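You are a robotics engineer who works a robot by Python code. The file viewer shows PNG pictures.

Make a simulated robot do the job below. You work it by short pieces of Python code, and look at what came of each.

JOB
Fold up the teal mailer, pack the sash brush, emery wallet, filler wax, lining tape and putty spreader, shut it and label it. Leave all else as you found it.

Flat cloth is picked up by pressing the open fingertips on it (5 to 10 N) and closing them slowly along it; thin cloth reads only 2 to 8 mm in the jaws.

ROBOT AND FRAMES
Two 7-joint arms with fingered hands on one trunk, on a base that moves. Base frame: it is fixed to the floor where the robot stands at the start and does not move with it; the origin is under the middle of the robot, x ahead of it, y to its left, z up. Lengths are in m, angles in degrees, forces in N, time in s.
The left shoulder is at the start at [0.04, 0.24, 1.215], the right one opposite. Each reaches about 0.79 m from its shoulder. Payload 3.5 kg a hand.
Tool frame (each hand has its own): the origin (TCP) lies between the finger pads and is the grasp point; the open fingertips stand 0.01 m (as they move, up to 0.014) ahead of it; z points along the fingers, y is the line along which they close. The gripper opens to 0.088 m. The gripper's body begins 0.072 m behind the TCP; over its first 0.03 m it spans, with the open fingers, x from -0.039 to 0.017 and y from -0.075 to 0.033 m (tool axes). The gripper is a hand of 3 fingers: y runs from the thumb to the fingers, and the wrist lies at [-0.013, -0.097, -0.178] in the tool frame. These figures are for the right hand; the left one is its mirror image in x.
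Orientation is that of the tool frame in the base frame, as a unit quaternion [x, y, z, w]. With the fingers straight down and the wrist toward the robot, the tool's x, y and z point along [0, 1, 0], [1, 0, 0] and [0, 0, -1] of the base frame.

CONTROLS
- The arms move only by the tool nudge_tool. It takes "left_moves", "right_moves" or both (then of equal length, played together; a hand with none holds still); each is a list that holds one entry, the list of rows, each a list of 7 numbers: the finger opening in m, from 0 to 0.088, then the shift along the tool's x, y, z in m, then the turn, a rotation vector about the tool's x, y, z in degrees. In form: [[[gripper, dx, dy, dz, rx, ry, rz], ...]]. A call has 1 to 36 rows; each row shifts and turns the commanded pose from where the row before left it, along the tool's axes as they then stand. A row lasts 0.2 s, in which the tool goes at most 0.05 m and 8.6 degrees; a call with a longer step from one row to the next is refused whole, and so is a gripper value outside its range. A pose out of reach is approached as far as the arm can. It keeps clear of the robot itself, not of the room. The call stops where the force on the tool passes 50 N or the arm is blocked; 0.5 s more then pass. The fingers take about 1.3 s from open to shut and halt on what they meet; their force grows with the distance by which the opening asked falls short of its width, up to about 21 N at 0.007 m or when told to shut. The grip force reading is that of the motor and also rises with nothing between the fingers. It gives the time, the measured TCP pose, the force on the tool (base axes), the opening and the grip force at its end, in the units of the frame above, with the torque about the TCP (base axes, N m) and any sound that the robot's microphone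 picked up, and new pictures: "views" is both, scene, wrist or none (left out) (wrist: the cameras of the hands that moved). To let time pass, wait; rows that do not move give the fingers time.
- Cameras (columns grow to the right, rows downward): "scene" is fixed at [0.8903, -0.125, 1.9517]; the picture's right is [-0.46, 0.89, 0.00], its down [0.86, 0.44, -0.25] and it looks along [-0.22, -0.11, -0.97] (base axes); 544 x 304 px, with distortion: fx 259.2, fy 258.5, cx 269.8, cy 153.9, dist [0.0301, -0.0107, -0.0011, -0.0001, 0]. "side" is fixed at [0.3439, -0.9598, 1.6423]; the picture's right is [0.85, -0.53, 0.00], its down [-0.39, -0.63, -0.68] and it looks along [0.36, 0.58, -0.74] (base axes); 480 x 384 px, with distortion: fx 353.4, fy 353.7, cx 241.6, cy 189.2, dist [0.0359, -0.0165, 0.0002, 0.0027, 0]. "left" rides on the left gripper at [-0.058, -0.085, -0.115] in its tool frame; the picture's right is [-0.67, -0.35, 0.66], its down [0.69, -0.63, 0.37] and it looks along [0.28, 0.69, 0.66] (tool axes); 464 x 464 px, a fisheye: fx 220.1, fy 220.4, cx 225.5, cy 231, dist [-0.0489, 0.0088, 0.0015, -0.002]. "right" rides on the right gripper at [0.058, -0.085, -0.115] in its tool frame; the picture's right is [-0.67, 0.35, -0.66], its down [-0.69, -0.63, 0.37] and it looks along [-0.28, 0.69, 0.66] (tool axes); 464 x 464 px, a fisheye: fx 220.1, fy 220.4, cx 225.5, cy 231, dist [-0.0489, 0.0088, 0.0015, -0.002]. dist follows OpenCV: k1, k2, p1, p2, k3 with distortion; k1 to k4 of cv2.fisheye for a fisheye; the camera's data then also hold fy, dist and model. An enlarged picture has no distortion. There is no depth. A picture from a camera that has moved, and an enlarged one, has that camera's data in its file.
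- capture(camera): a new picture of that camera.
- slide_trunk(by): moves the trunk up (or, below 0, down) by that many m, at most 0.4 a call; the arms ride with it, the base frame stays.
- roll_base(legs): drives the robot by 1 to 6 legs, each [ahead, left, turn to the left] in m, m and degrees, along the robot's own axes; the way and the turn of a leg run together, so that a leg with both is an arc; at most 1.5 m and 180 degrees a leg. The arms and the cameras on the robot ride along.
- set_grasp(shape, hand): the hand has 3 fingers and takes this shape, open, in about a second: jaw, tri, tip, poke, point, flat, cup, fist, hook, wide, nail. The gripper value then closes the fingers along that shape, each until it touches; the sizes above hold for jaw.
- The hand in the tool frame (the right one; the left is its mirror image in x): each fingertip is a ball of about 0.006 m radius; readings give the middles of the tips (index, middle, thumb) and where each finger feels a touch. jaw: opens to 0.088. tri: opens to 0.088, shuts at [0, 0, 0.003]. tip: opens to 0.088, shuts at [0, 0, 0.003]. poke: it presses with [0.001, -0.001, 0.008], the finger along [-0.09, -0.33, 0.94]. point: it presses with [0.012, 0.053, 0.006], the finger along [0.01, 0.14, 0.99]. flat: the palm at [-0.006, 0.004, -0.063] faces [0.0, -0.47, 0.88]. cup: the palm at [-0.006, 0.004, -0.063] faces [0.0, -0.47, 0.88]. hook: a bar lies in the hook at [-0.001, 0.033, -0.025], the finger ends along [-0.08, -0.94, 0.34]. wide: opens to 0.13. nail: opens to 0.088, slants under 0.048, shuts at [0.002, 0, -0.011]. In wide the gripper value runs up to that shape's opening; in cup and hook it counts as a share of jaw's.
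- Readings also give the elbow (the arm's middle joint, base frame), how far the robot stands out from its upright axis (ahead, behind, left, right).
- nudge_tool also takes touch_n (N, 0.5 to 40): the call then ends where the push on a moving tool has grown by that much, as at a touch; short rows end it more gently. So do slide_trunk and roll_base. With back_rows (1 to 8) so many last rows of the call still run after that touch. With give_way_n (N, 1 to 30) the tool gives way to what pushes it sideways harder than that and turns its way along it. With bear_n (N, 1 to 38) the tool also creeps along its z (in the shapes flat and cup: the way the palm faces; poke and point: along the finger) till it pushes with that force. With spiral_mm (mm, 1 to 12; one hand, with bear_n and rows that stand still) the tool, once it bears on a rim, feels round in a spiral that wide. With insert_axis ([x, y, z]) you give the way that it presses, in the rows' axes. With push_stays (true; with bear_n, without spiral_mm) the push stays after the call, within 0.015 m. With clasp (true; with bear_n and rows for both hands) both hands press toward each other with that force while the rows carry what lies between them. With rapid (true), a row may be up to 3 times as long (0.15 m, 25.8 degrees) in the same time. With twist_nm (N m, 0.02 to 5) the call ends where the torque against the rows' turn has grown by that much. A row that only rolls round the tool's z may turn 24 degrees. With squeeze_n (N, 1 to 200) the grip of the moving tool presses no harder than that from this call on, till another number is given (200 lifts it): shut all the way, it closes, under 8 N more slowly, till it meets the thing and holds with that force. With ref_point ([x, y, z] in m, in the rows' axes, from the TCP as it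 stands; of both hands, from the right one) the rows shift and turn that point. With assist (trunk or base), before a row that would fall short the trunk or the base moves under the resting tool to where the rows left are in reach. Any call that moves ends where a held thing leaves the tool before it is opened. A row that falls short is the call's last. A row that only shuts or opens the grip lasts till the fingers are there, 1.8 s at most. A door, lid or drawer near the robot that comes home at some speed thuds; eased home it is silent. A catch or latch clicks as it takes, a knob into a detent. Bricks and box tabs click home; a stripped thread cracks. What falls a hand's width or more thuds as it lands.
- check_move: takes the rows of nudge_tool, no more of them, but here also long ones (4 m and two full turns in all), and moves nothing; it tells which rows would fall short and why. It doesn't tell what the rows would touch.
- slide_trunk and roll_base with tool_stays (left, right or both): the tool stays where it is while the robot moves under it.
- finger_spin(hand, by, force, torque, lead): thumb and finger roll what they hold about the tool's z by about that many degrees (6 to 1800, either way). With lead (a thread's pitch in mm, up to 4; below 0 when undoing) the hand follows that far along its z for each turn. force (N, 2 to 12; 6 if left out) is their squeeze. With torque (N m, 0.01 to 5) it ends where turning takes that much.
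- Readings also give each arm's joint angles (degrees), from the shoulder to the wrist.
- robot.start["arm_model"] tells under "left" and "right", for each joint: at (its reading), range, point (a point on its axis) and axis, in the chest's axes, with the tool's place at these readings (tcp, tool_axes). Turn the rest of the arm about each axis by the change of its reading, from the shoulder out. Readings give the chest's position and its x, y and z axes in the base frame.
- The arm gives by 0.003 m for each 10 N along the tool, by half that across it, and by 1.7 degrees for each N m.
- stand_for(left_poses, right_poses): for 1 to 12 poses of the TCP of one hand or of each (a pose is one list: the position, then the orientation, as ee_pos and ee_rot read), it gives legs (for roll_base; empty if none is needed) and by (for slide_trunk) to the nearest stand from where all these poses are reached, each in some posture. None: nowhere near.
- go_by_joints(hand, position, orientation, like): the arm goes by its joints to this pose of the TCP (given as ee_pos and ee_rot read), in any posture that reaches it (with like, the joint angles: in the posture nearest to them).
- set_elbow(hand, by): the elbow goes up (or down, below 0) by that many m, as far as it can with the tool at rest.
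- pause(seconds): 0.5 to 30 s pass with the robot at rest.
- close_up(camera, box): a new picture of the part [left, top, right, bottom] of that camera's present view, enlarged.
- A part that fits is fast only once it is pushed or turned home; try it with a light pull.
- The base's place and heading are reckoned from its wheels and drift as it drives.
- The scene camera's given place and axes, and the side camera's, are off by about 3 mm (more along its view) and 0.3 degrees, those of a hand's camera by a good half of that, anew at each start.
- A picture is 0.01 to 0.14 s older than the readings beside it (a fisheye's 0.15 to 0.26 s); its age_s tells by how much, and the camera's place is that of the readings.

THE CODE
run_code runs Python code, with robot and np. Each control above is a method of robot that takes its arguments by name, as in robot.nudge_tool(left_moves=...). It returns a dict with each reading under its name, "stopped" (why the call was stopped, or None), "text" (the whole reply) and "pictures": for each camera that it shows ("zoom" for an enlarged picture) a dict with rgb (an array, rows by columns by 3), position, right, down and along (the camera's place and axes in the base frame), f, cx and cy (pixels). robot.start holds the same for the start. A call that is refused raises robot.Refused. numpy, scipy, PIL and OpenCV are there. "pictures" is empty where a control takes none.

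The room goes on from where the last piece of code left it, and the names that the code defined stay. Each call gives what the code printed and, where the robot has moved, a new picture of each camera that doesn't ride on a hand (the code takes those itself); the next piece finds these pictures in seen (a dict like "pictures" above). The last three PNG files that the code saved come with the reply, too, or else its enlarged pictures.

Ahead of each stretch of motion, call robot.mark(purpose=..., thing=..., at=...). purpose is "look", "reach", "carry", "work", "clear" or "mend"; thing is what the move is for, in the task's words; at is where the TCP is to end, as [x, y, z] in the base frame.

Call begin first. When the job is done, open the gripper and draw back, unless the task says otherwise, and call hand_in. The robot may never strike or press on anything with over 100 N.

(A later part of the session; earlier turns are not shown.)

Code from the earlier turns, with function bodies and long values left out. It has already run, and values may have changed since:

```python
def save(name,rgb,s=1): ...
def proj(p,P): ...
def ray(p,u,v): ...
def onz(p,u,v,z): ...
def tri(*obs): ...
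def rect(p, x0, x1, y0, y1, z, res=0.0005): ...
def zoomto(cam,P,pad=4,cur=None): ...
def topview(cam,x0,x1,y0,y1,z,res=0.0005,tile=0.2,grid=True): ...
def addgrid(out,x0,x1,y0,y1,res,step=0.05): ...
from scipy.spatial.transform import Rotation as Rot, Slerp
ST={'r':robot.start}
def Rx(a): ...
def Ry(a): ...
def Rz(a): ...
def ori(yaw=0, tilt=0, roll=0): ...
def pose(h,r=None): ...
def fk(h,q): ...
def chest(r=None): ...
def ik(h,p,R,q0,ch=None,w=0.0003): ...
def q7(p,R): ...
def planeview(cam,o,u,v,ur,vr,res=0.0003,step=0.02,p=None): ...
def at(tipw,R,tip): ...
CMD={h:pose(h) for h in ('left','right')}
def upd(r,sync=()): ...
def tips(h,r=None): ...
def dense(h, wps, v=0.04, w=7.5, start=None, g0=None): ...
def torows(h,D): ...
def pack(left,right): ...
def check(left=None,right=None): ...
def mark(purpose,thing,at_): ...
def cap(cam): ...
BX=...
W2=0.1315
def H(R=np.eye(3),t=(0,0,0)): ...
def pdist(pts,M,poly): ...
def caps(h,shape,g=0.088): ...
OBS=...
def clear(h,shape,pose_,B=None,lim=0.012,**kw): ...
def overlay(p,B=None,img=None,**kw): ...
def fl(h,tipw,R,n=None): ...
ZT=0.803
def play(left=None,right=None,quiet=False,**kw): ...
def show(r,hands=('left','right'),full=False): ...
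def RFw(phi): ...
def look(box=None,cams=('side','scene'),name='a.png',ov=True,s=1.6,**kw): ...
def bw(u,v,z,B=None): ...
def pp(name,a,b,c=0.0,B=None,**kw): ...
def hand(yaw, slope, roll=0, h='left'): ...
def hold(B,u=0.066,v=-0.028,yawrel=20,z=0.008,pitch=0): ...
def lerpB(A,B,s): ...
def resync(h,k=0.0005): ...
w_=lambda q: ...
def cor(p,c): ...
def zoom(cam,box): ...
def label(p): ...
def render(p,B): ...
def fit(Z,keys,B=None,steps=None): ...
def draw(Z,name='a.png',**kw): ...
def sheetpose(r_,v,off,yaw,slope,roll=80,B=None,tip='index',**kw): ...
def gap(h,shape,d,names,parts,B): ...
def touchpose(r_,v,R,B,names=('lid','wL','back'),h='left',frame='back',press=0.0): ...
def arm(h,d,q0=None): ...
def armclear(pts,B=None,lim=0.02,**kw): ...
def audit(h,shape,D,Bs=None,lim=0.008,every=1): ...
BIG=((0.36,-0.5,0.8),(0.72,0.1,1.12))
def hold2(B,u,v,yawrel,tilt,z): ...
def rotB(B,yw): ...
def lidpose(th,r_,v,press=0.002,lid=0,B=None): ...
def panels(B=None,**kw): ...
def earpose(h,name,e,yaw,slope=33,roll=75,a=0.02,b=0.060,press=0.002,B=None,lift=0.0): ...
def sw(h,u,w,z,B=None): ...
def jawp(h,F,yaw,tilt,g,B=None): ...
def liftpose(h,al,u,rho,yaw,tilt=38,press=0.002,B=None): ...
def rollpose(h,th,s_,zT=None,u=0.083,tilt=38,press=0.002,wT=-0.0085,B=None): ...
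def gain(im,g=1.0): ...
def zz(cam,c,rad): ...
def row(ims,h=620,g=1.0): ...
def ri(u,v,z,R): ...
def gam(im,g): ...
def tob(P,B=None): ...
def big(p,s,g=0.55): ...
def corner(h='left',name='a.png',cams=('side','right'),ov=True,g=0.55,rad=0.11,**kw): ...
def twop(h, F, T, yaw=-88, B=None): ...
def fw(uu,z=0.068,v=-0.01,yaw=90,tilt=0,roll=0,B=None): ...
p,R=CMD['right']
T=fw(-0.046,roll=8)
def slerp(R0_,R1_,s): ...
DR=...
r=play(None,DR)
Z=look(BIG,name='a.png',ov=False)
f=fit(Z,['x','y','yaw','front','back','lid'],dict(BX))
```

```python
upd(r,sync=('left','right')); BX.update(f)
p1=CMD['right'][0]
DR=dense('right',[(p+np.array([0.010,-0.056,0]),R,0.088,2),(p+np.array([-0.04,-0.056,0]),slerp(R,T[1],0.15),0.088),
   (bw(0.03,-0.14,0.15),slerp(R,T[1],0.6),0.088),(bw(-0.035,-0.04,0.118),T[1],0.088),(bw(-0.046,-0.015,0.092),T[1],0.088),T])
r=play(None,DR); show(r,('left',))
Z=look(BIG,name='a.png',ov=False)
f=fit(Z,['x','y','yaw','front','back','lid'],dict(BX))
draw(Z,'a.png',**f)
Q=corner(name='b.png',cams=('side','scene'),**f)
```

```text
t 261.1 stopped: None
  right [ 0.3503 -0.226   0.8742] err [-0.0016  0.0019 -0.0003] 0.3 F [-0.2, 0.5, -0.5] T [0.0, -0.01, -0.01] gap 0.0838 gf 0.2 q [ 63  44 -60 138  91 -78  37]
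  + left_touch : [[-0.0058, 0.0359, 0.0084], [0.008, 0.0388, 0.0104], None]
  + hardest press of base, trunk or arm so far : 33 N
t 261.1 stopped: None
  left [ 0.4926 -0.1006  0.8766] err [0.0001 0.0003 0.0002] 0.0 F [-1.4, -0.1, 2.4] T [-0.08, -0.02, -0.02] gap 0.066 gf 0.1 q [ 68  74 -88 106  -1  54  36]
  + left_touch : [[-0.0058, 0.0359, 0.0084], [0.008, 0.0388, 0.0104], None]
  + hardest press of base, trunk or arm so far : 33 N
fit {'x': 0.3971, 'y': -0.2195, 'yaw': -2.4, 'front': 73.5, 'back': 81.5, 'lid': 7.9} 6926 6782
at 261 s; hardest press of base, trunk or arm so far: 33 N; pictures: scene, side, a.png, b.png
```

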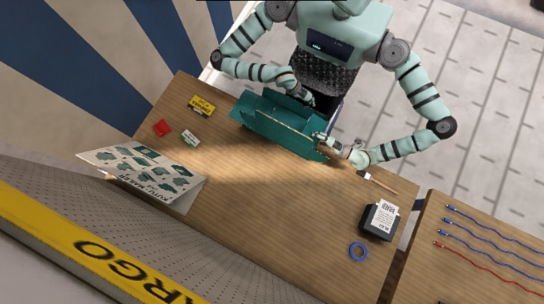

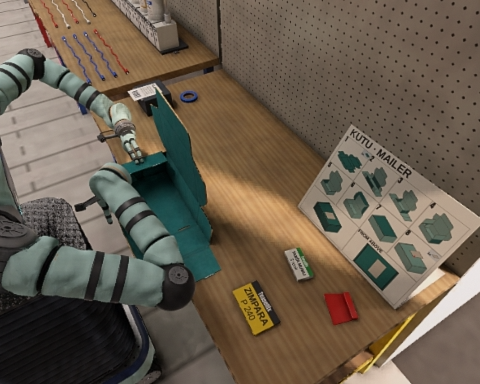

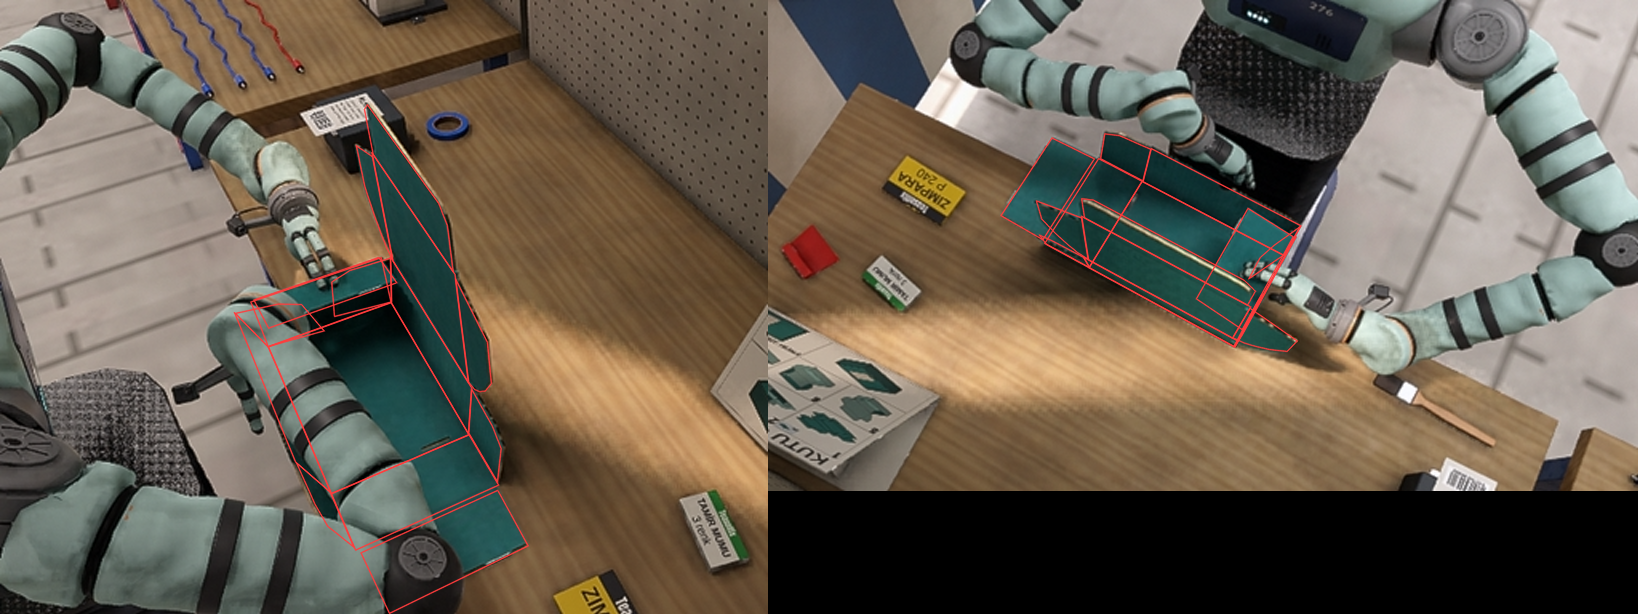

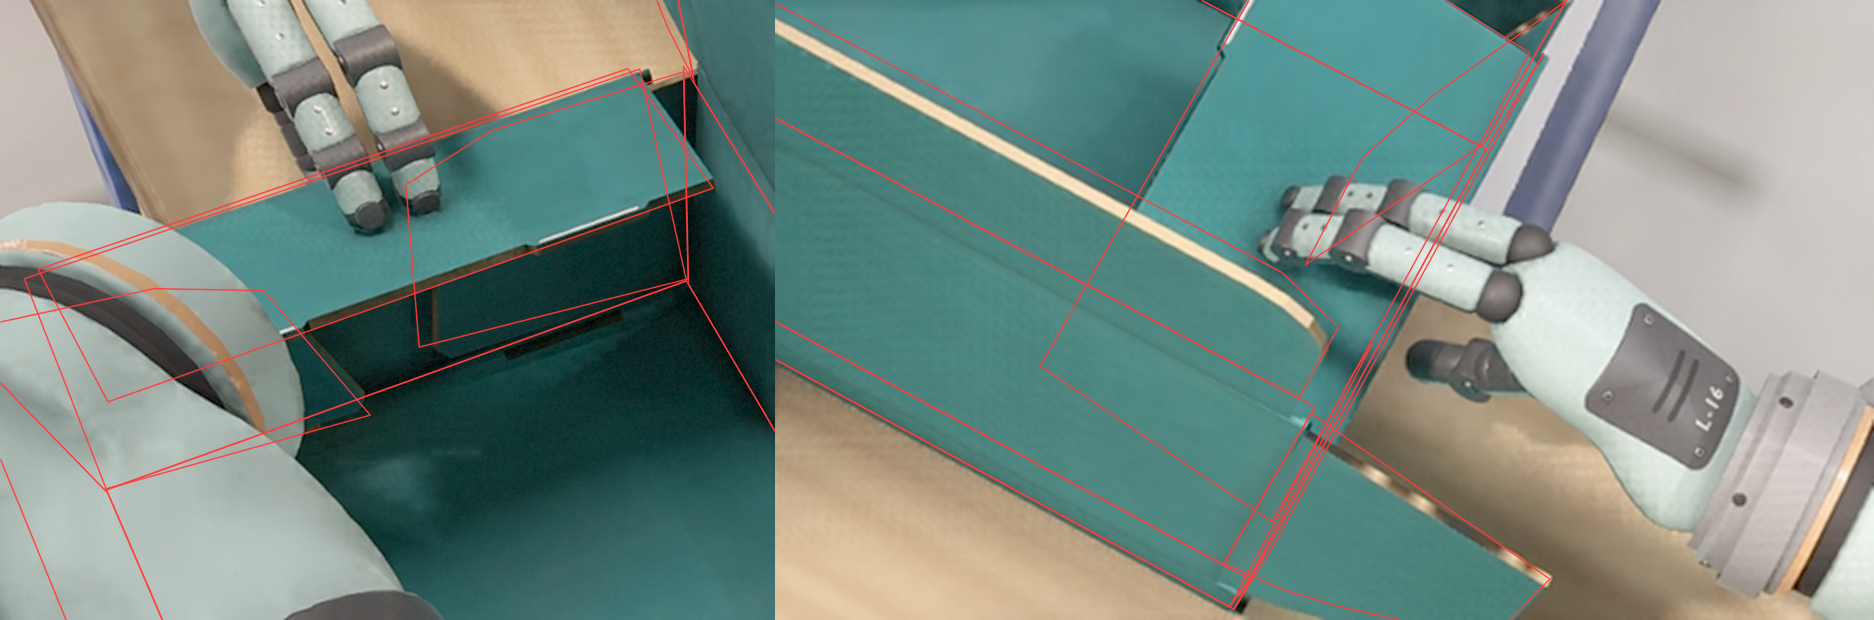

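```python
BX.update(x=0.399,y=-0.220,yaw=-2.5,front=72,back=81.5,lid=8)
T2=fw(-0.0095,roll=3)
DR=dense('right',[fw(-0.032,roll=7)+(2,),T2+(5,)])
mark('work','mailer: front wall',T2[0])
r=play(None,DR); show(r,('left',))
Z=look(BIG,name='a.png',ov=False)
f=fit(Z,['x','y','yaw','front','back','lid'],dict(BX,front=87,eFL=92))
draw(Z,'a.png',**f,eFL=92)
Q=corner(name='b.png',cams=('side','right'),**f,eFL=92)
```

```text
t 263.0 stopped: None
  right [ 0.3886 -0.2307  0.8742] err [-0.0006 -0.0011 -0.0003] 0.1 F [-1.4, 0.3, -0.2] T [-0.06, 0.02, -0.01] gap 0.0822 gf 0.0 q [ 64  46 -58 134  91 -77  30]
  + left_touch : [None, [0.0087, 0.0378, 0.0099], None]
  + right_touch : [[-0.0043, 0.0487, -0.0034], None, [-0.0055, -0.0481, -0.0061]]
  + hardest press of base, trunk or arm so far : 33 N
t 263.0 stopped: None
  left [ 0.4918 -0.1008  0.8775] err [-0.0007  0.0001  0.0011] 0.0 F [1.0, 1.2, 2.3] T [-0.13, -0.01, 0.02] gap 0.0668 gf 0.1 q [ 68  75 -88 106  -1  54  36]
  + left_touch : [None, [0.0087, 0.0378, 0.0099], None]
  + right_touch : [[-0.0043, 0.0487, -0.0034], None, [-0.0055, -0.0481, -0.0061]]
  + hardest press of base, trunk or arm so far : 33 N
fit {'x': 0.4016, 'y': -0.2209, 'yaw': -1.7, 'front': 86.7, 'back': 81.7, 'lid': 8.2} 8339 7301
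at 264 s; hardest press of base, trunk or arm so far: 33 N; pictures: scene, side, a.png, b.png
```

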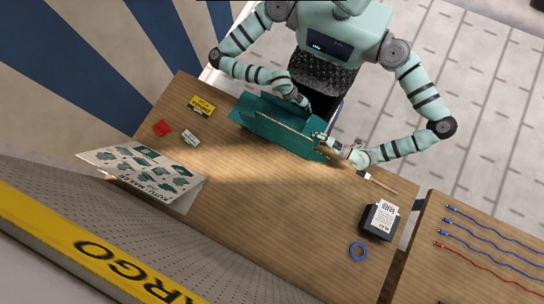

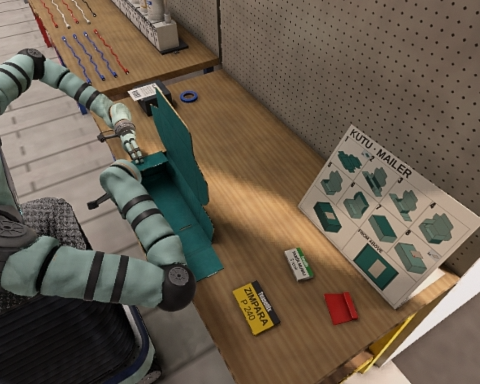

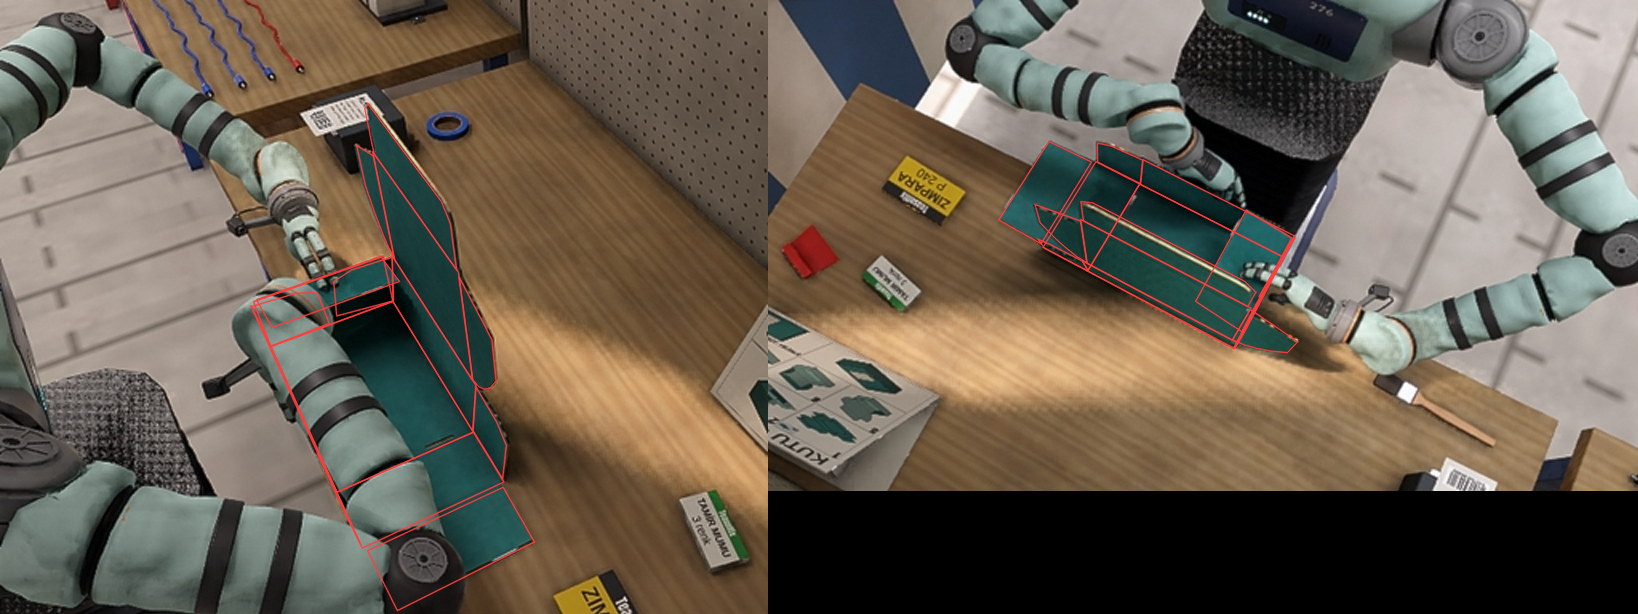

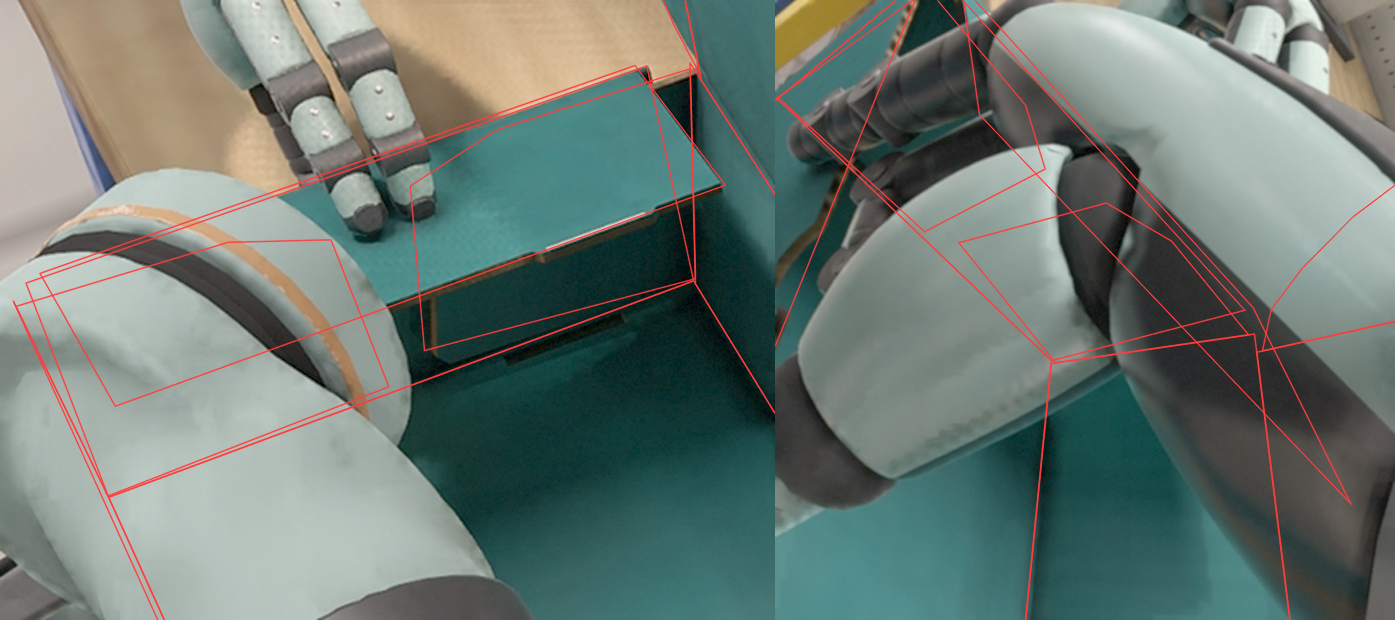

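```python
BX.update(x=0.4016,y=-0.2205,yaw=-1.8,front=86.5,eFL=92,eBL=91)
print([ (tob(t)[0].round(4),(W2-tob(t)[1]).round(4),tob(t)[2].round(4)) for t in tips('left')])
ROLL2=[(90,0.035,0.044),(105,0.035,0.043),(120,0.036,0.041),(135,0.038,0.039),(150,0.042,0.036),(165,0.046,0.034),(180,0.048,0.033)]
W=[rollpose('left',*x,u=0.086,wT=-0.009) for x in ROLL2]
for w,B in W: print(w[0],round(w[2],4),np.degrees(np.arcsin(w[1][2,1])).round(0),clear('left','jaw',w,B,lim=0.006))
DL=dense('left',[w+(3,) for w,B in W[:4]]); check(DL)
```

```text
[(np.float64(0.0819), np.float64(0.0382), np.float64(0.0991)), (np.float64(0.097), np.float64(0.0373), np.float64(0.0978)), (np.float64(0.0862), np.float64(-0.0149), np.float64(0.0424))]
[ 0.4904 -0.1051  0.8747] 0.0567 45.0 ['index-iL -1', 'middle-iL -1', 'thumb-sL 3']
[ 0.4903 -0.1057  0.8694] 0.0513 39.0 ['index-iL -1', 'middle-iL -1', 'thumb-sL 2']
[ 0.4904 -0.1055  0.8635] 0.0457 33.0 ['index-iL -1', 'middle-iL -1', 'thumb-sL 2']
[ 0.4905 -0.1043  0.8574] 0.039 27.0 ['index-iL -1', 'middle-iL -1', 'thumb-sL 2']
[ 0.4906 -0.1022  0.8503] 0.0313 20.0 ['index-iL -1', 'middle-iL -2', 'thumb-sL 2']
[ 0.4909 -0.0984  0.8443] 0.021 12.0 ['index-iL -1', 'middle-iL -2', 'thumb-sL 2']
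[ 0.4913 -0.0928  0.841 ] 0.0087 6.0 ['index-eFL 1', 'index-sL 5', 'index-iL -1', 'middle-eBL 2', 'middle-sL 4', 'middle-iL -2', 'thumb-sL 2']
check(12 rows): every row is in reach
left fingertips at the last pose, as now bent (base frame): [[0.485, -0.139, 0.872], [0.499, -0.138, 0.872], [0.49, -0.069, 0.838]]
at 264 s; hardest press of base, trunk or arm so far: 33 N; pictures: scene, side
```

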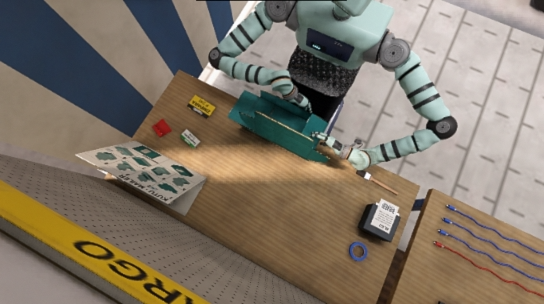

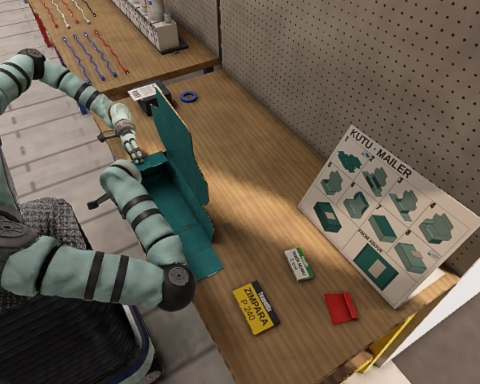

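```python
ROLL2=[(90,0.033,0.044),(105,0.033,0.043),(120,0.034,0.041),(135,0.037,0.039),(150,0.042,0.036),(165,0.046,0.034),(180,0.048,0.033)]
W=[rollpose('left',*x,u=0.087,wT=-0.010) for x in ROLL2]
DL=dense('left',[w+(3,) for w,B in W[:4]])
mark('work','mailer: left inner wall',W[3][0][0])
r=play(DL,touch_n=9); show(r,('right',))
def wz(h,hand=None): return [(float(tob(t)[0].round(4)),float((W2-abs(tob(t)[1])).round(4)),float(tob(t)[2].round(4))) for t in tips(hand or h)]
print(wz('left'))
Q=corner(name='b.png',cams=('side','scene'),iL=135)
```

```text
t 266.4 stopped: None
  left [ 0.4919 -0.1024  0.8586] err [0.0004 0.001  0.0008] 0.5 F [0.9, -0.6, 2.6] T [-0.05, 0.0, 0.04] gap 0.045 gf 4.8 q [  84   75 -100  113  -10   35   56]
  + left_touch : [[-0.0047, 0.0258, 0.0065], [0.0091, 0.025, 0.0056], [-0.0005, -0.0217, 0.0051]]
  + hardest press of base, trunk or arm so far : 33 N
t 266.4 stopped: None
  right [ 0.3887 -0.2309  0.8742] err [-0.0005 -0.0013 -0.0003] 0.1 F [-0.6, 0.9, -0.2] T [0.03, 0.02, 0.02] gap 0.076 gf 0.1 q [ 64  46 -58 134  91 -77  30]
  + left_touch : [[-0.0047, 0.0258, 0.0065], [0.0091, 0.025, 0.0056], [-0.0005, -0.0217, 0.0051]]
  + hardest press of base, trunk or arm so far : 33 N
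[(0.0821, 0.0386, 0.0652), (0.096, 0.0379, 0.0656), (0.0861, -0.0112, 0.0405)]
at 267 s; hardest press of base, trunk or arm so far: 33 N; pictures: scene, side, b.png
```

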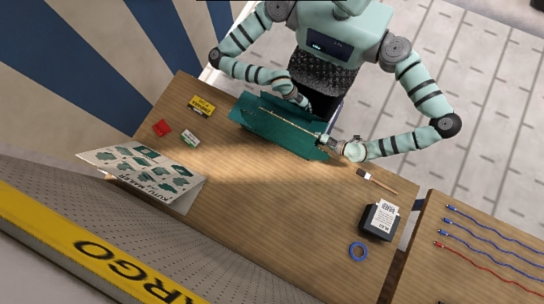

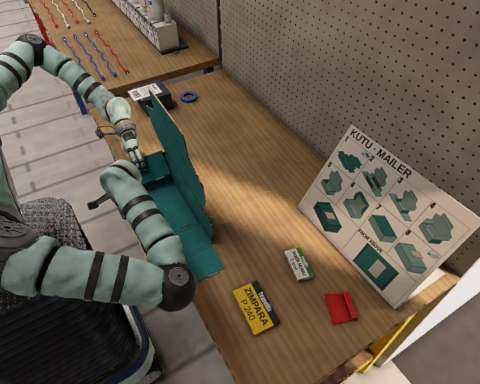

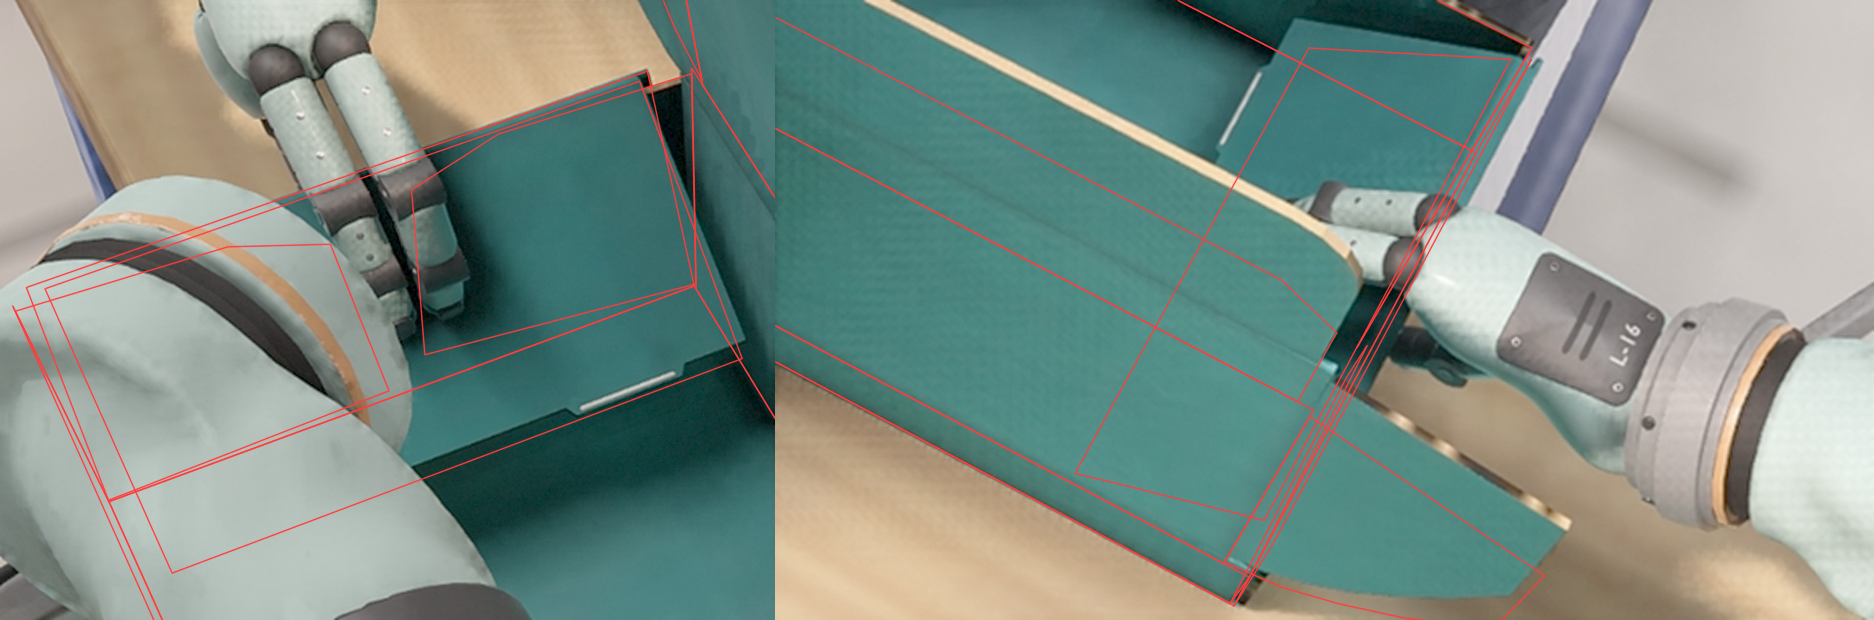

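```python
ROLL3=[(150,0.042,0.036),(165,0.047,0.033),(180,0.051,0.031)]
W=[rollpose('left',*x,u=0.087,wT=-0.009) for x in ROLL3]
DL=dense('left',[w+(3,) for w,B in W]); DL+=[(DL[-1][0],DL[-1][1],0.002)]*2
audit('left','jaw',DL[-1:],[W[-1][1]])
mark('work','mailer: left inner wall, tabs',W[-1][0][0])
r=play(DL,touch_n=12,squeeze_n=14); show(r,('right',))
print(wz('left')); print([l for l in r['text'].split('\n') if 'sound' in l or 'click' in l])
Q=corner(name='b.png',cams=('side','scene'),iL=180,ov=False)
```

```text
0 ['index-eFL -2', 'index-sL 1', 'index-iL -5', 'middle-eBL -2', 'middle-sL 1', 'middle-iL -5', 'thumb-eFL 5', 'thumb-eBL 5', 'thumb-sL -2', 'thumb-iL 4'] [] [ 117   61 -134  116  -11   18   78] 0.0 elb [0.4  0.17 1.23]
t 269.6 stopped: stopped in row 10 (left hand): the force on the tool changed by as much as was asked; the commanded pose now lies on the row's line, as far along as the tool got
  left [ 0.4918 -0.0952  0.8451] err [-0.0005 -0.0022  0.0066] 2.2 F [-0.2, -0.8, 4.6] T [-0.07, -0.02, -0.01] gap 0.0204 gf 14.5 q [ 113   65 -129  117  -20   20   84]
  + left_touch : [[-0.0051, 0.0109, 0.0022], [0.0099, 0.0107, 0.0031], [0.0005, -0.008, 0.0019]]
  + hardest press of base, trunk or arm so far : 33 N
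t 269.6 stopped: stopped in row 10 (left hand): the force on the tool changed by as much as was asked; the commanded pose now lies on the row's line, as far along as the tool got
  right [ 0.3896 -0.2312  0.8752] err [ 0.0004 -0.0016  0.0007] 0.1 F [0.4, -0.1, -0.1] T [0.0, 0.01, -0.01] gap 0.0761 gf 0.0 q [ 64  46 -58 134  91 -77  30]
  + left_touch : [[-0.0051, 0.0109, 0.0022], [0.0099, 0.0107, 0.0031], [0.0005, -0.008, 0.0019]]
  + hardest press of base, trunk or arm so far : 33 N
[(0.0815, 0.0175, 0.0386), (0.0966, 0.0189, 0.0391), (0.0861, -0.0083, 0.039)]
[]
at 270 s; hardest press of base, trunk or arm so far: 33 N; pictures: scene, side, b.png
```

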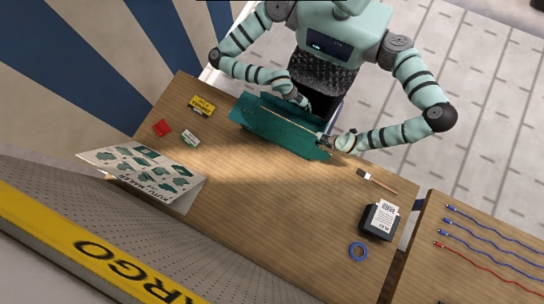

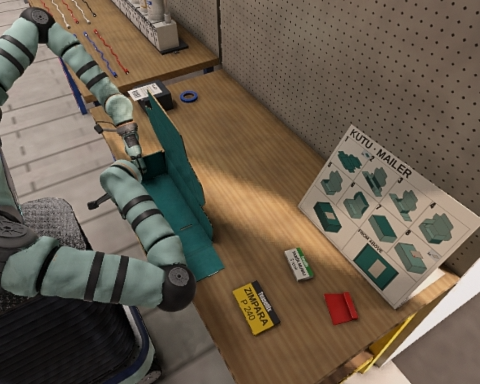

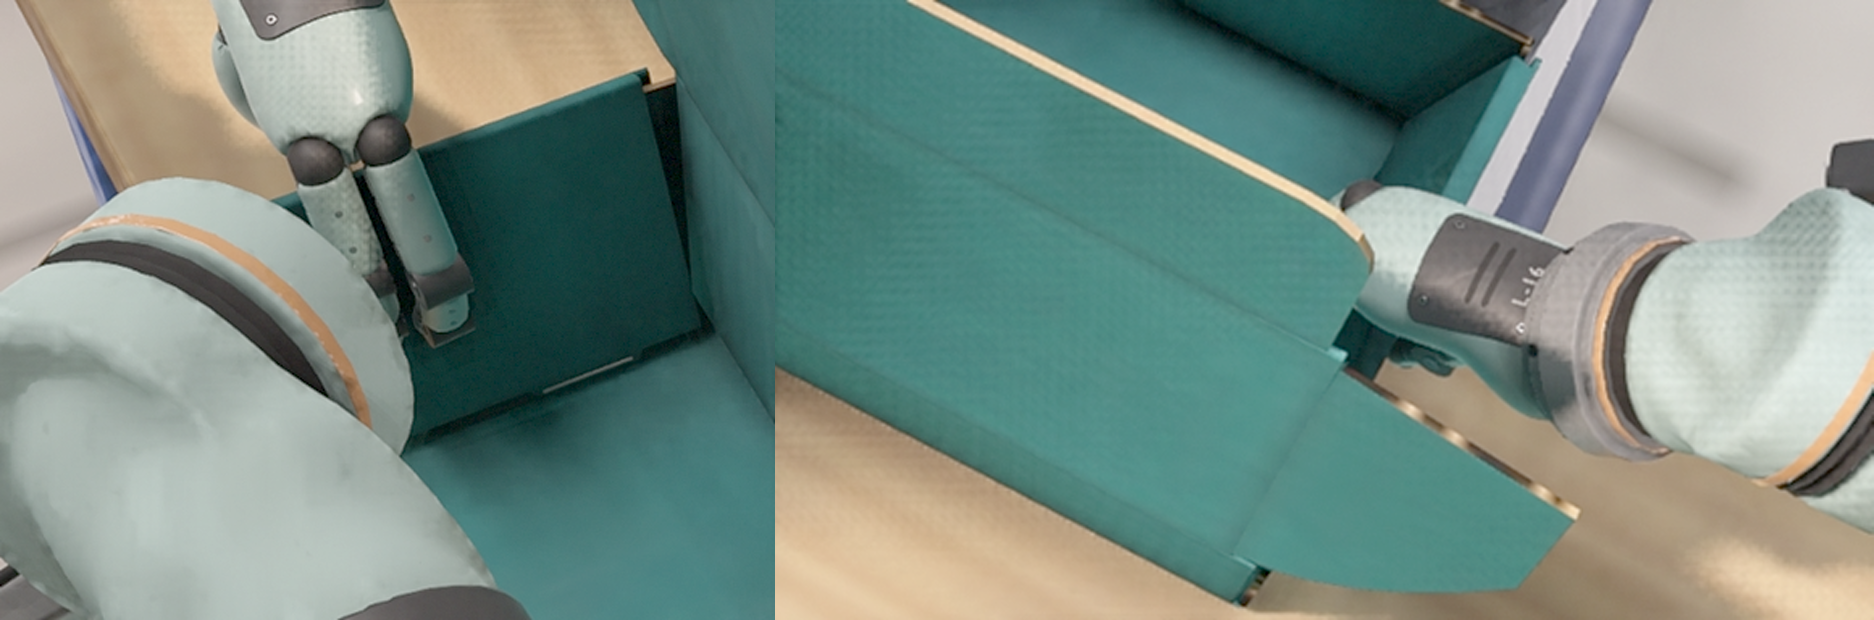

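```python
print(r['text'])
pm,Rm=pose('left'); print(CMD['left'][0],pm)
tgt=(np.array([pm[0],pm[1]+0.002,pm[2]-0.0005]),ori(-88+BX['yaw'],4),0.0)
DL=dense('left',[tgt+(3,),tgt+(2,)],g0=0.0)
r=play(DL,squeeze_n=200)
print(wz('left')); print([l for l in r['text'].split('\n') if 'sound' in l or 'click' in l or 'heard' in l])
Q=corner(name='b.png',cams=('side','left'),iL=180,ov=False,rad=0.08)
```

```text
time: 269.6
left_ee_pos: [0.4918, -0.0952, 0.8451]
left_ee_rot: [0.999, 0.0, 0.003, 0.043]
left_wrist_force: [-0.2, -0.8, 4.6]
left_wrist_torque: [-0.07, -0.02, -0.01]
left_finger_gap: 0.0204
left_grasp_force: 14.5
left_shape: jaw
left_fingertips: [[-0.0052, 0.0137, 0.0032], [0.0099, 0.0156, 0.0029], [0.0002, -0.0118, 0.0006]]
left_touch: [[-0.0051, 0.0109, 0.0022], [0.0099, 0.0107, 0.0031], [0.0005, -0.008, 0.0019]]
left_joint angles: [113.4, 65.4, -128.9, 116.8, -20.2, 20.0, 84.3]
left_elbow: [0.387, 0.1869, 1.2174]
right_ee_pos: [0.3896, -0.2312, 0.8752]
right_ee_rot: [0.021, 0.999, 0.001, -0.027]
right_wrist_force: [0.4, -0.1, -0.1]
right_wrist_torque: [0.0, 0.01, -0.01]
right_finger_gap: 0.0761
right_grasp_force: 0.0
right_shape: tip
right_fingertips: [[0.0001, 0.0496, 0.0009], [-0.0076, -0.0042, -0.0387], [0.0014, -0.05, 0.0006]]
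right_joint angles: [63.5, 45.9, -58.5, 133.9, 91.1, -77.0, 30.3]
right_elbow: [0.4, -0.6075, 1.0005]
left joints allow a turn about the tool's z of: [260.0, -110.0]
trunk travel left (down, up): [-0.192, 0.262]
robot x, y, heading: [0.0748, -0.2276, 0.3]
stands out: [0.471, 0.257, 0.488, 0.453]
chest position: [0.1049, -0.2258, 1.1133]
chest axes: [[0.9829, 0.0063, -0.1842], [-0.0064, 1.0, 0.0001], [0.1842, 0.0011, 0.9829]]
hardest press of base, trunk or arm so far: 33 N
stopped in row 10 (left hand): the force on the tool changed by as much as was asked; the commanded pose now lies on the row's line, as far along as the tool got
[ 0.4922 -0.0945  0.8399] [ 0.4918 -0.0952  0.8451]
t 273.9 stopped: None
  left [ 0.491  -0.0918  0.8486] err [-0.0008  0.0014  0.004 ] 0.3 F [-0.4, 0.9, 0.8] T [-0.03, -0.03, -0.04] gap 0.0154 gf 20.2 q [ 116   65 -131  118  -20   20   86]
  + left_mean force : [0.57, 0.27, 0.07]
  + left_touch : [[-0.0044, 0.0103, 0.0039], [0.0079, 0.0098, 0.0034], [-0.0007, -0.007, 0.002]]
  + right_mean force : [-0.45, 0.12, -0.06]
  + right_touch : [[-0.0044, 0.0478, -0.0028], None, None]
  + hardest press of base, trunk or arm so far : 33 N
[(0.0804, 0.0134, 0.0425), (0.0937, 0.0127, 0.0413), (0.0846, -0.0113, 0.042)]
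[]
at 274 s; hardest press of base, trunk or arm so far: 33 N; pictures: scene, side, b.png
```

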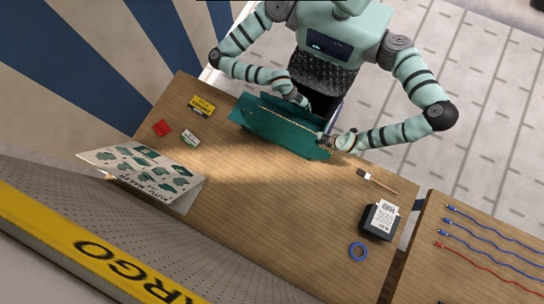

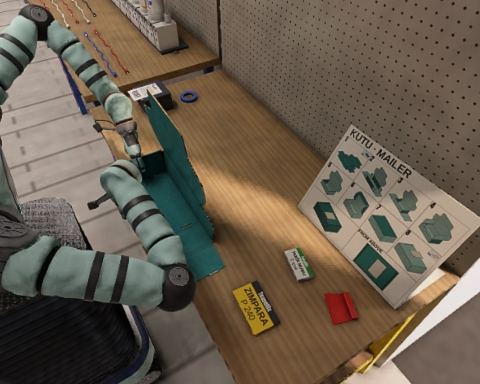

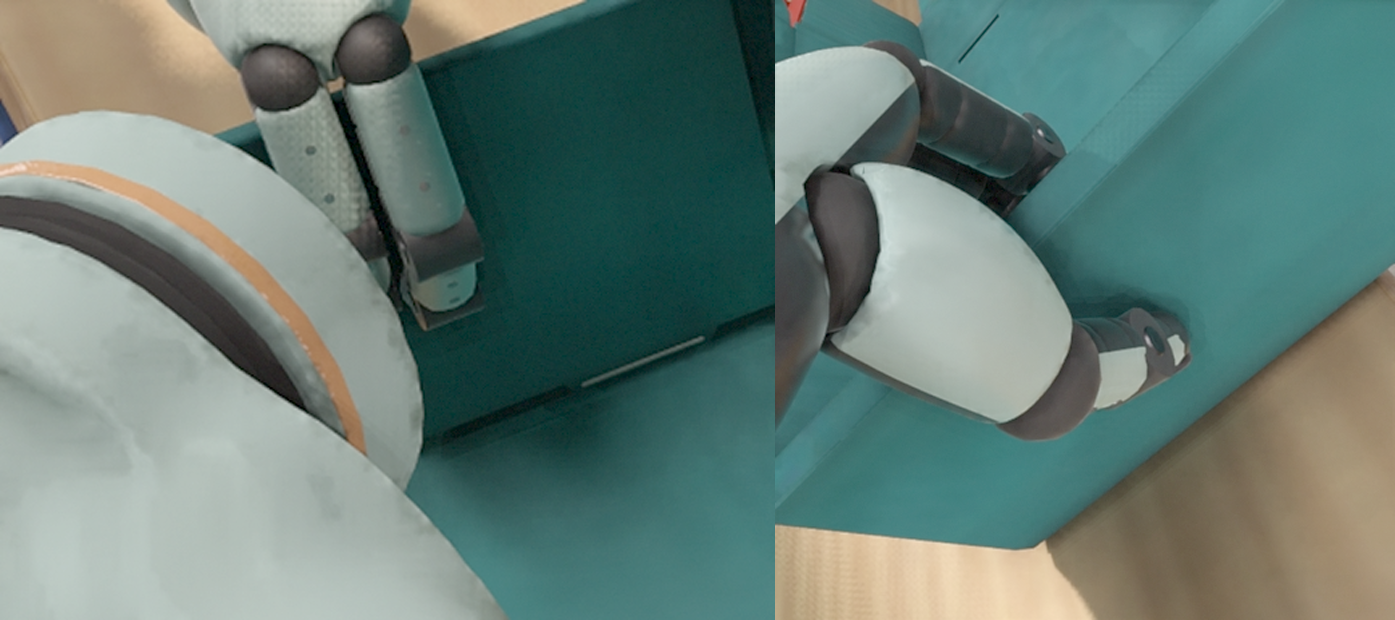

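```python
Z=look(BIG,name='a.png',ov=False)
f=fit(Z,['x','y','yaw','front','back','lid','roll'],dict(BX,iL=175,back=86))
draw(Z,'a.png',**f,iL=175)
c=sw('left',0.13,0.01,0.01)
A=big(zz('side',c,0.045),1.9,0.45); Bq=big(zz('scene',sw('left',0.035,0.01,0.03),0.05),1.7,0.5)
save('b.png',row([A['rgb'],Bq['rgb']],h=640))
print(A['rgb'].shape,Bq['rgb'].shape)
```

```text
fit {'x': 0.4026, 'y': -0.2212, 'yaw': -1.0, 'front': 86.8, 'back': 86.2, 'lid': 7.9, 'roll': 0.1} 8443 7420
(730, 912, 3) (522, 925, 3)
at 274 s; hardest press of base, trunk or arm so far: 33 N; pictures: a.png, b.png
```

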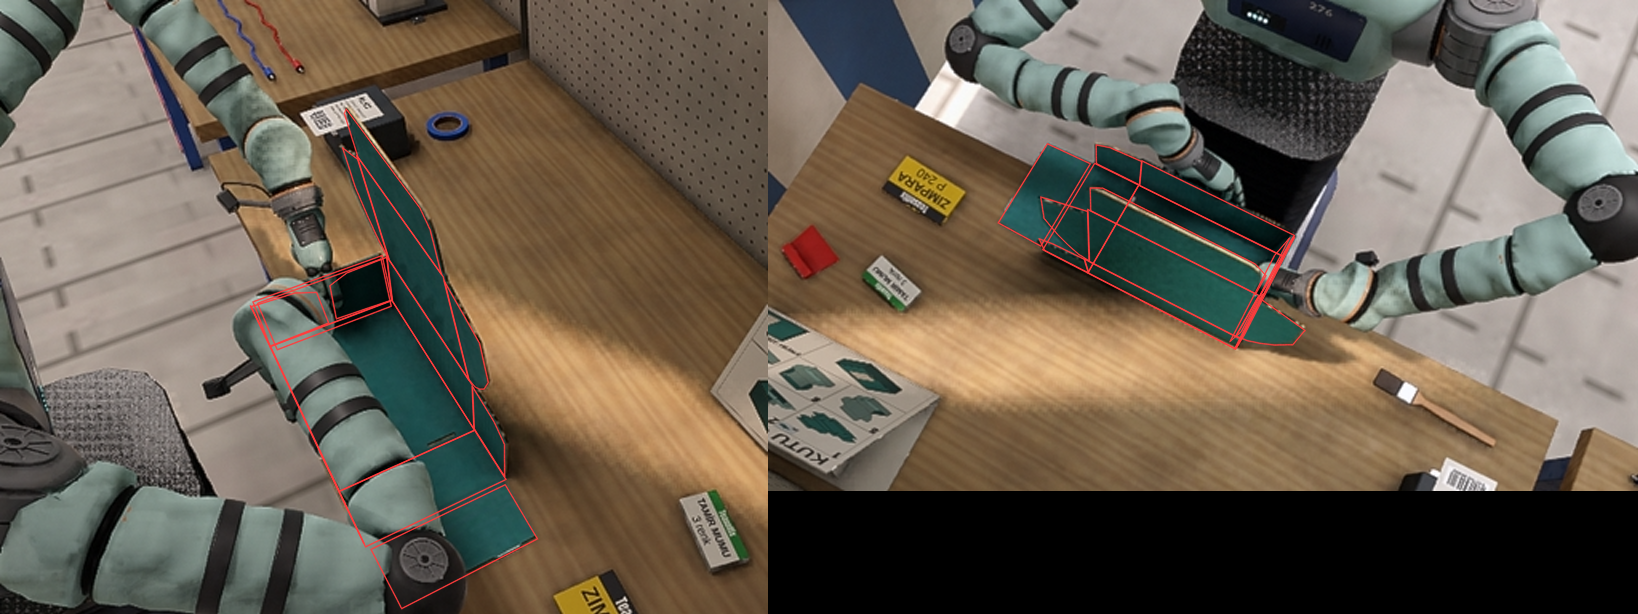

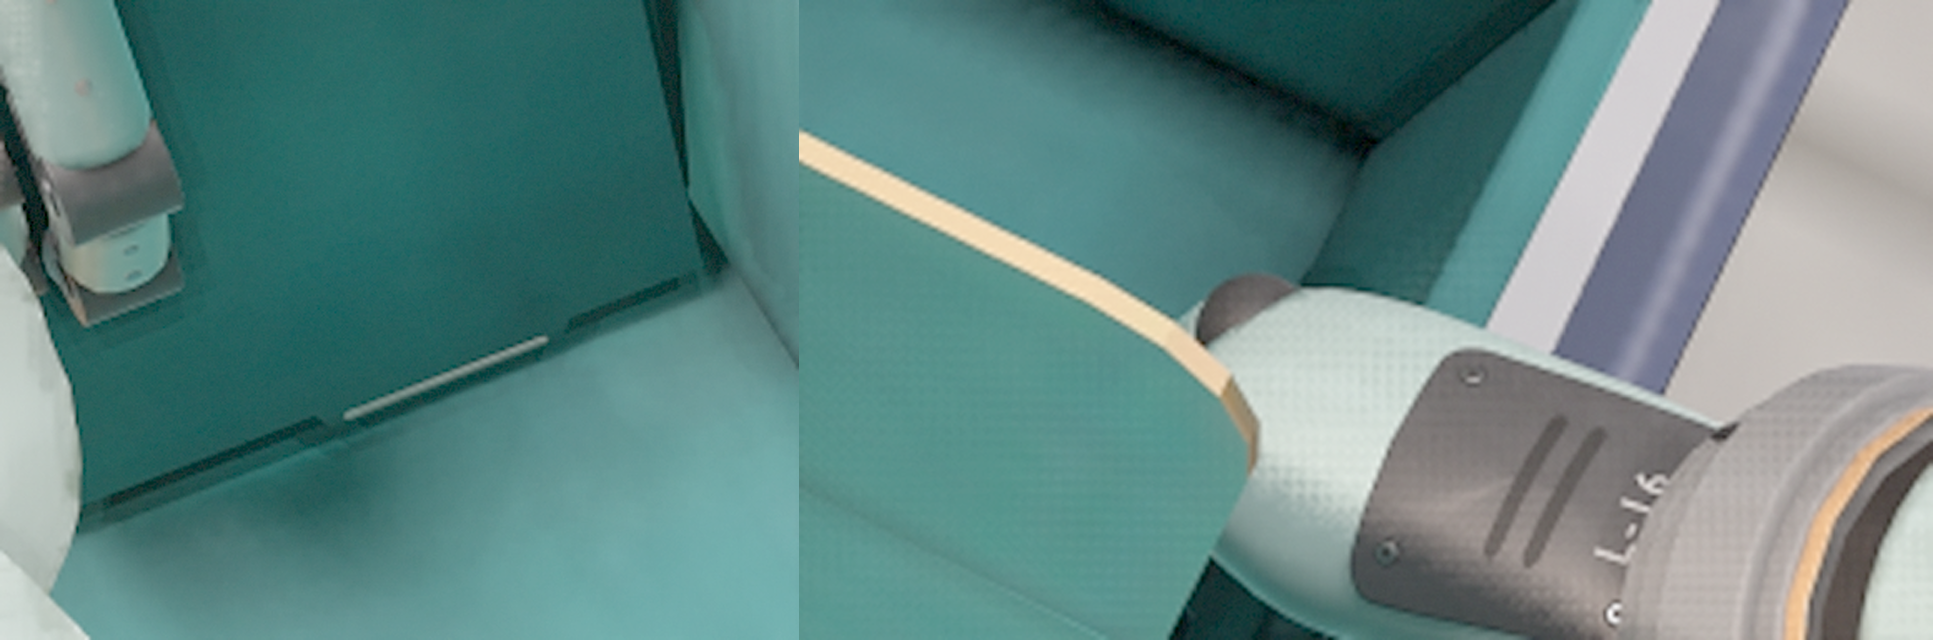

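```python
BX.update(x=0.4026,y=-0.2212,yaw=-1.0,front=86.8,back=86.2,lid=7.9,iL=172)
k=730/640
for px in [(347,415),(545,341),(447,378)]:
    for z in (0.001,0.003):
        q=tob(onz(A,px[0]*k,px[1]*k,ZT+0.0016+z)); print(px,z,q[0].round(4),(W2-q[1]).round(4))
for px in [(110,505),(675,283)]:
    q=tob(onz(A,px[0]*k,px[1]*k,ZT+0.0016+0.005)); print('edge',px,q[0].round(4),(W2-q[1]).round(4))
k2=522/640
for px in [(1375,140),(1310,275)]:
    q=tob(onz(Bq,(px[0]-799)*k2,px[1]*k2,ZT+0.0016+0.005)); print('scene bottom edge',px,q[0].round(4),(W2-q[1]).round(4))
for px in [(1565,0),(1430,300),(1648,0),(1490,325)]:
    q=tob(onz(Bq,(px[0]-799)*k2,px[1]*k2,ZT+0.0016+0.085)); print('scene rim',px,q[0].round(4),(W2-q[1]).round(4))
print(wz('left'))
```

```text
(347, 415) 0.001 0.1194 0.0141
(347, 415) 0.003 0.1191 0.0162
(545, 341) 0.001 0.1458 0.0144
(545, 341) 0.003 0.1453 0.0164
(447, 378) 0.001 0.1327 0.0143
(447, 378) 0.003 0.1323 0.0164
edge (110, 505) 0.0877 0.0181
edge (675, 283) 0.163 0.0171
scene bottom edge (1375, 140) 0.001 0.0197
scene bottom edge (1310, 275) 0.0231 0.0191
scene rim (1565, 0) 0.0059 0.0069
scene rim (1430, 300) 0.0513 0.0046
scene rim (1648, 0) 0.0008 -0.0026
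scene rim (1490, 325) 0.0507 -0.0036
[(0.0811, 0.0138, 0.0425), (0.0944, 0.0134, 0.0413), (0.0855, -0.0108, 0.042)]
at 274 s; hardest press of base, trunk or arm so far: 33 N; pictures: none, as the robot has not moved
```

```python
def snd(r): return [l for l in r['text'].split('\n') if any(w in l for w in ('sound','click','heard','thud','microphone'))]
p0,R0_=CMD['left']; piv=p0+R0_@np.array([0,0,0.002])
R1=ori(-88+BX['yaw']-0.8,18)
DL=dense('left',[(piv-R1@np.array([0,0,0.002]),R1,0.0,4),(None,None,0.0,1)])
r=play(DL); print(wz('left'),snd(r))
A=big(zz('side',c,0.06),1.6,0.45); Bq=big(zz('left',sw('left',0.085,0.0,0.04),0.07),1.3,0.6)
save('b.png',row([A['rgb'],Bq['rgb']],h=614))
```

```text
t 275.7 stopped: None
  left [ 0.491  -0.0911  0.8472] err [-0.0008  0.0016  0.0027] 0.9 F [0.1, -0.3, 1.0] T [0.14, 0.05, -0.05] gap 0.0155 gf 20.7 q [  96   74 -113  115  -16   28   69]
  + left_touch : [[-0.0053, 0.0107, 0.0031], [0.0102, 0.0104, 0.0034], [-0.0011, -0.0047, 0.0007]]
  + hardest press of base, trunk or arm so far : 33 N
[(0.081, 0.0137, 0.0437), (0.0968, 0.014, 0.0443), (0.0853, -0.0088, 0.0398)] []
at 276 s; hardest press of base, trunk or arm so far: 33 N; pictures: scene, side, b.png
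```

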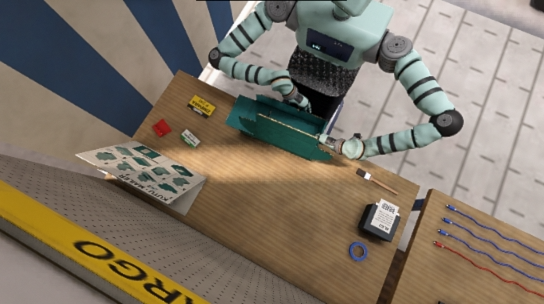

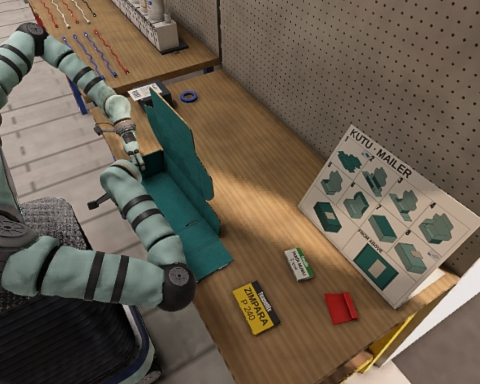

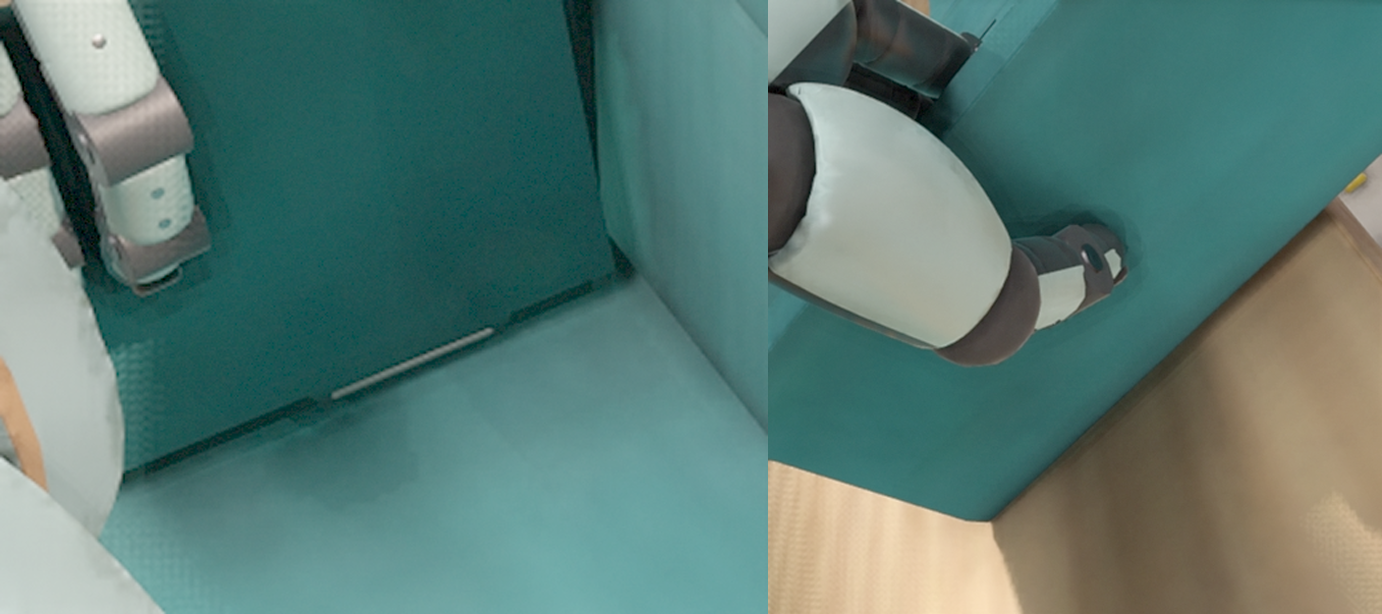

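```python
R1=ori(-88+BX['yaw']-0.8,3); pA=piv-R1@np.array([0,0,0.002])+np.array([0,0,-0.001])
pB=np.array([pA[0],pA[1]-0.001,ZT+0.0015+0.0265])
print(pA,pB)
mark('work','mailer: left inner wall, tabs',pB)
DL=dense('left',[(pA,R1,0.0,3),(pA,R1,0.030,1),(pB,R1,0.030,3)])
r=play(DL,touch_n=5); print(wz('left'),snd(r))
```

```text
[ 0.4918 -0.0932  0.8436] [ 0.4918 -0.0942  0.831 ]
t 278.4 stopped: None
  left [ 0.4905 -0.0936  0.8364] err [-0.0013  0.0006  0.0054] 0.5 F [0.4, -1.2, 0.2] T [-0.03, 0.0, -0.03] gap 0.0324 gf 0.0 q [ 115   63 -131  117  -21   18   87]
  + left_touch : [[-0.0056, 0.0183, 0.0059], [0.0089, 0.0169, 0.0049], None]
  + hardest press of base, trunk or arm so far : 33 N
[(0.0816, 0.0257, 0.0305), (0.0959, 0.024, 0.0302), (0.0861, -0.0194, 0.0295)] []
at 279 s; hardest press of base, trunk or arm so far: 33 N; pictures: scene, side
```

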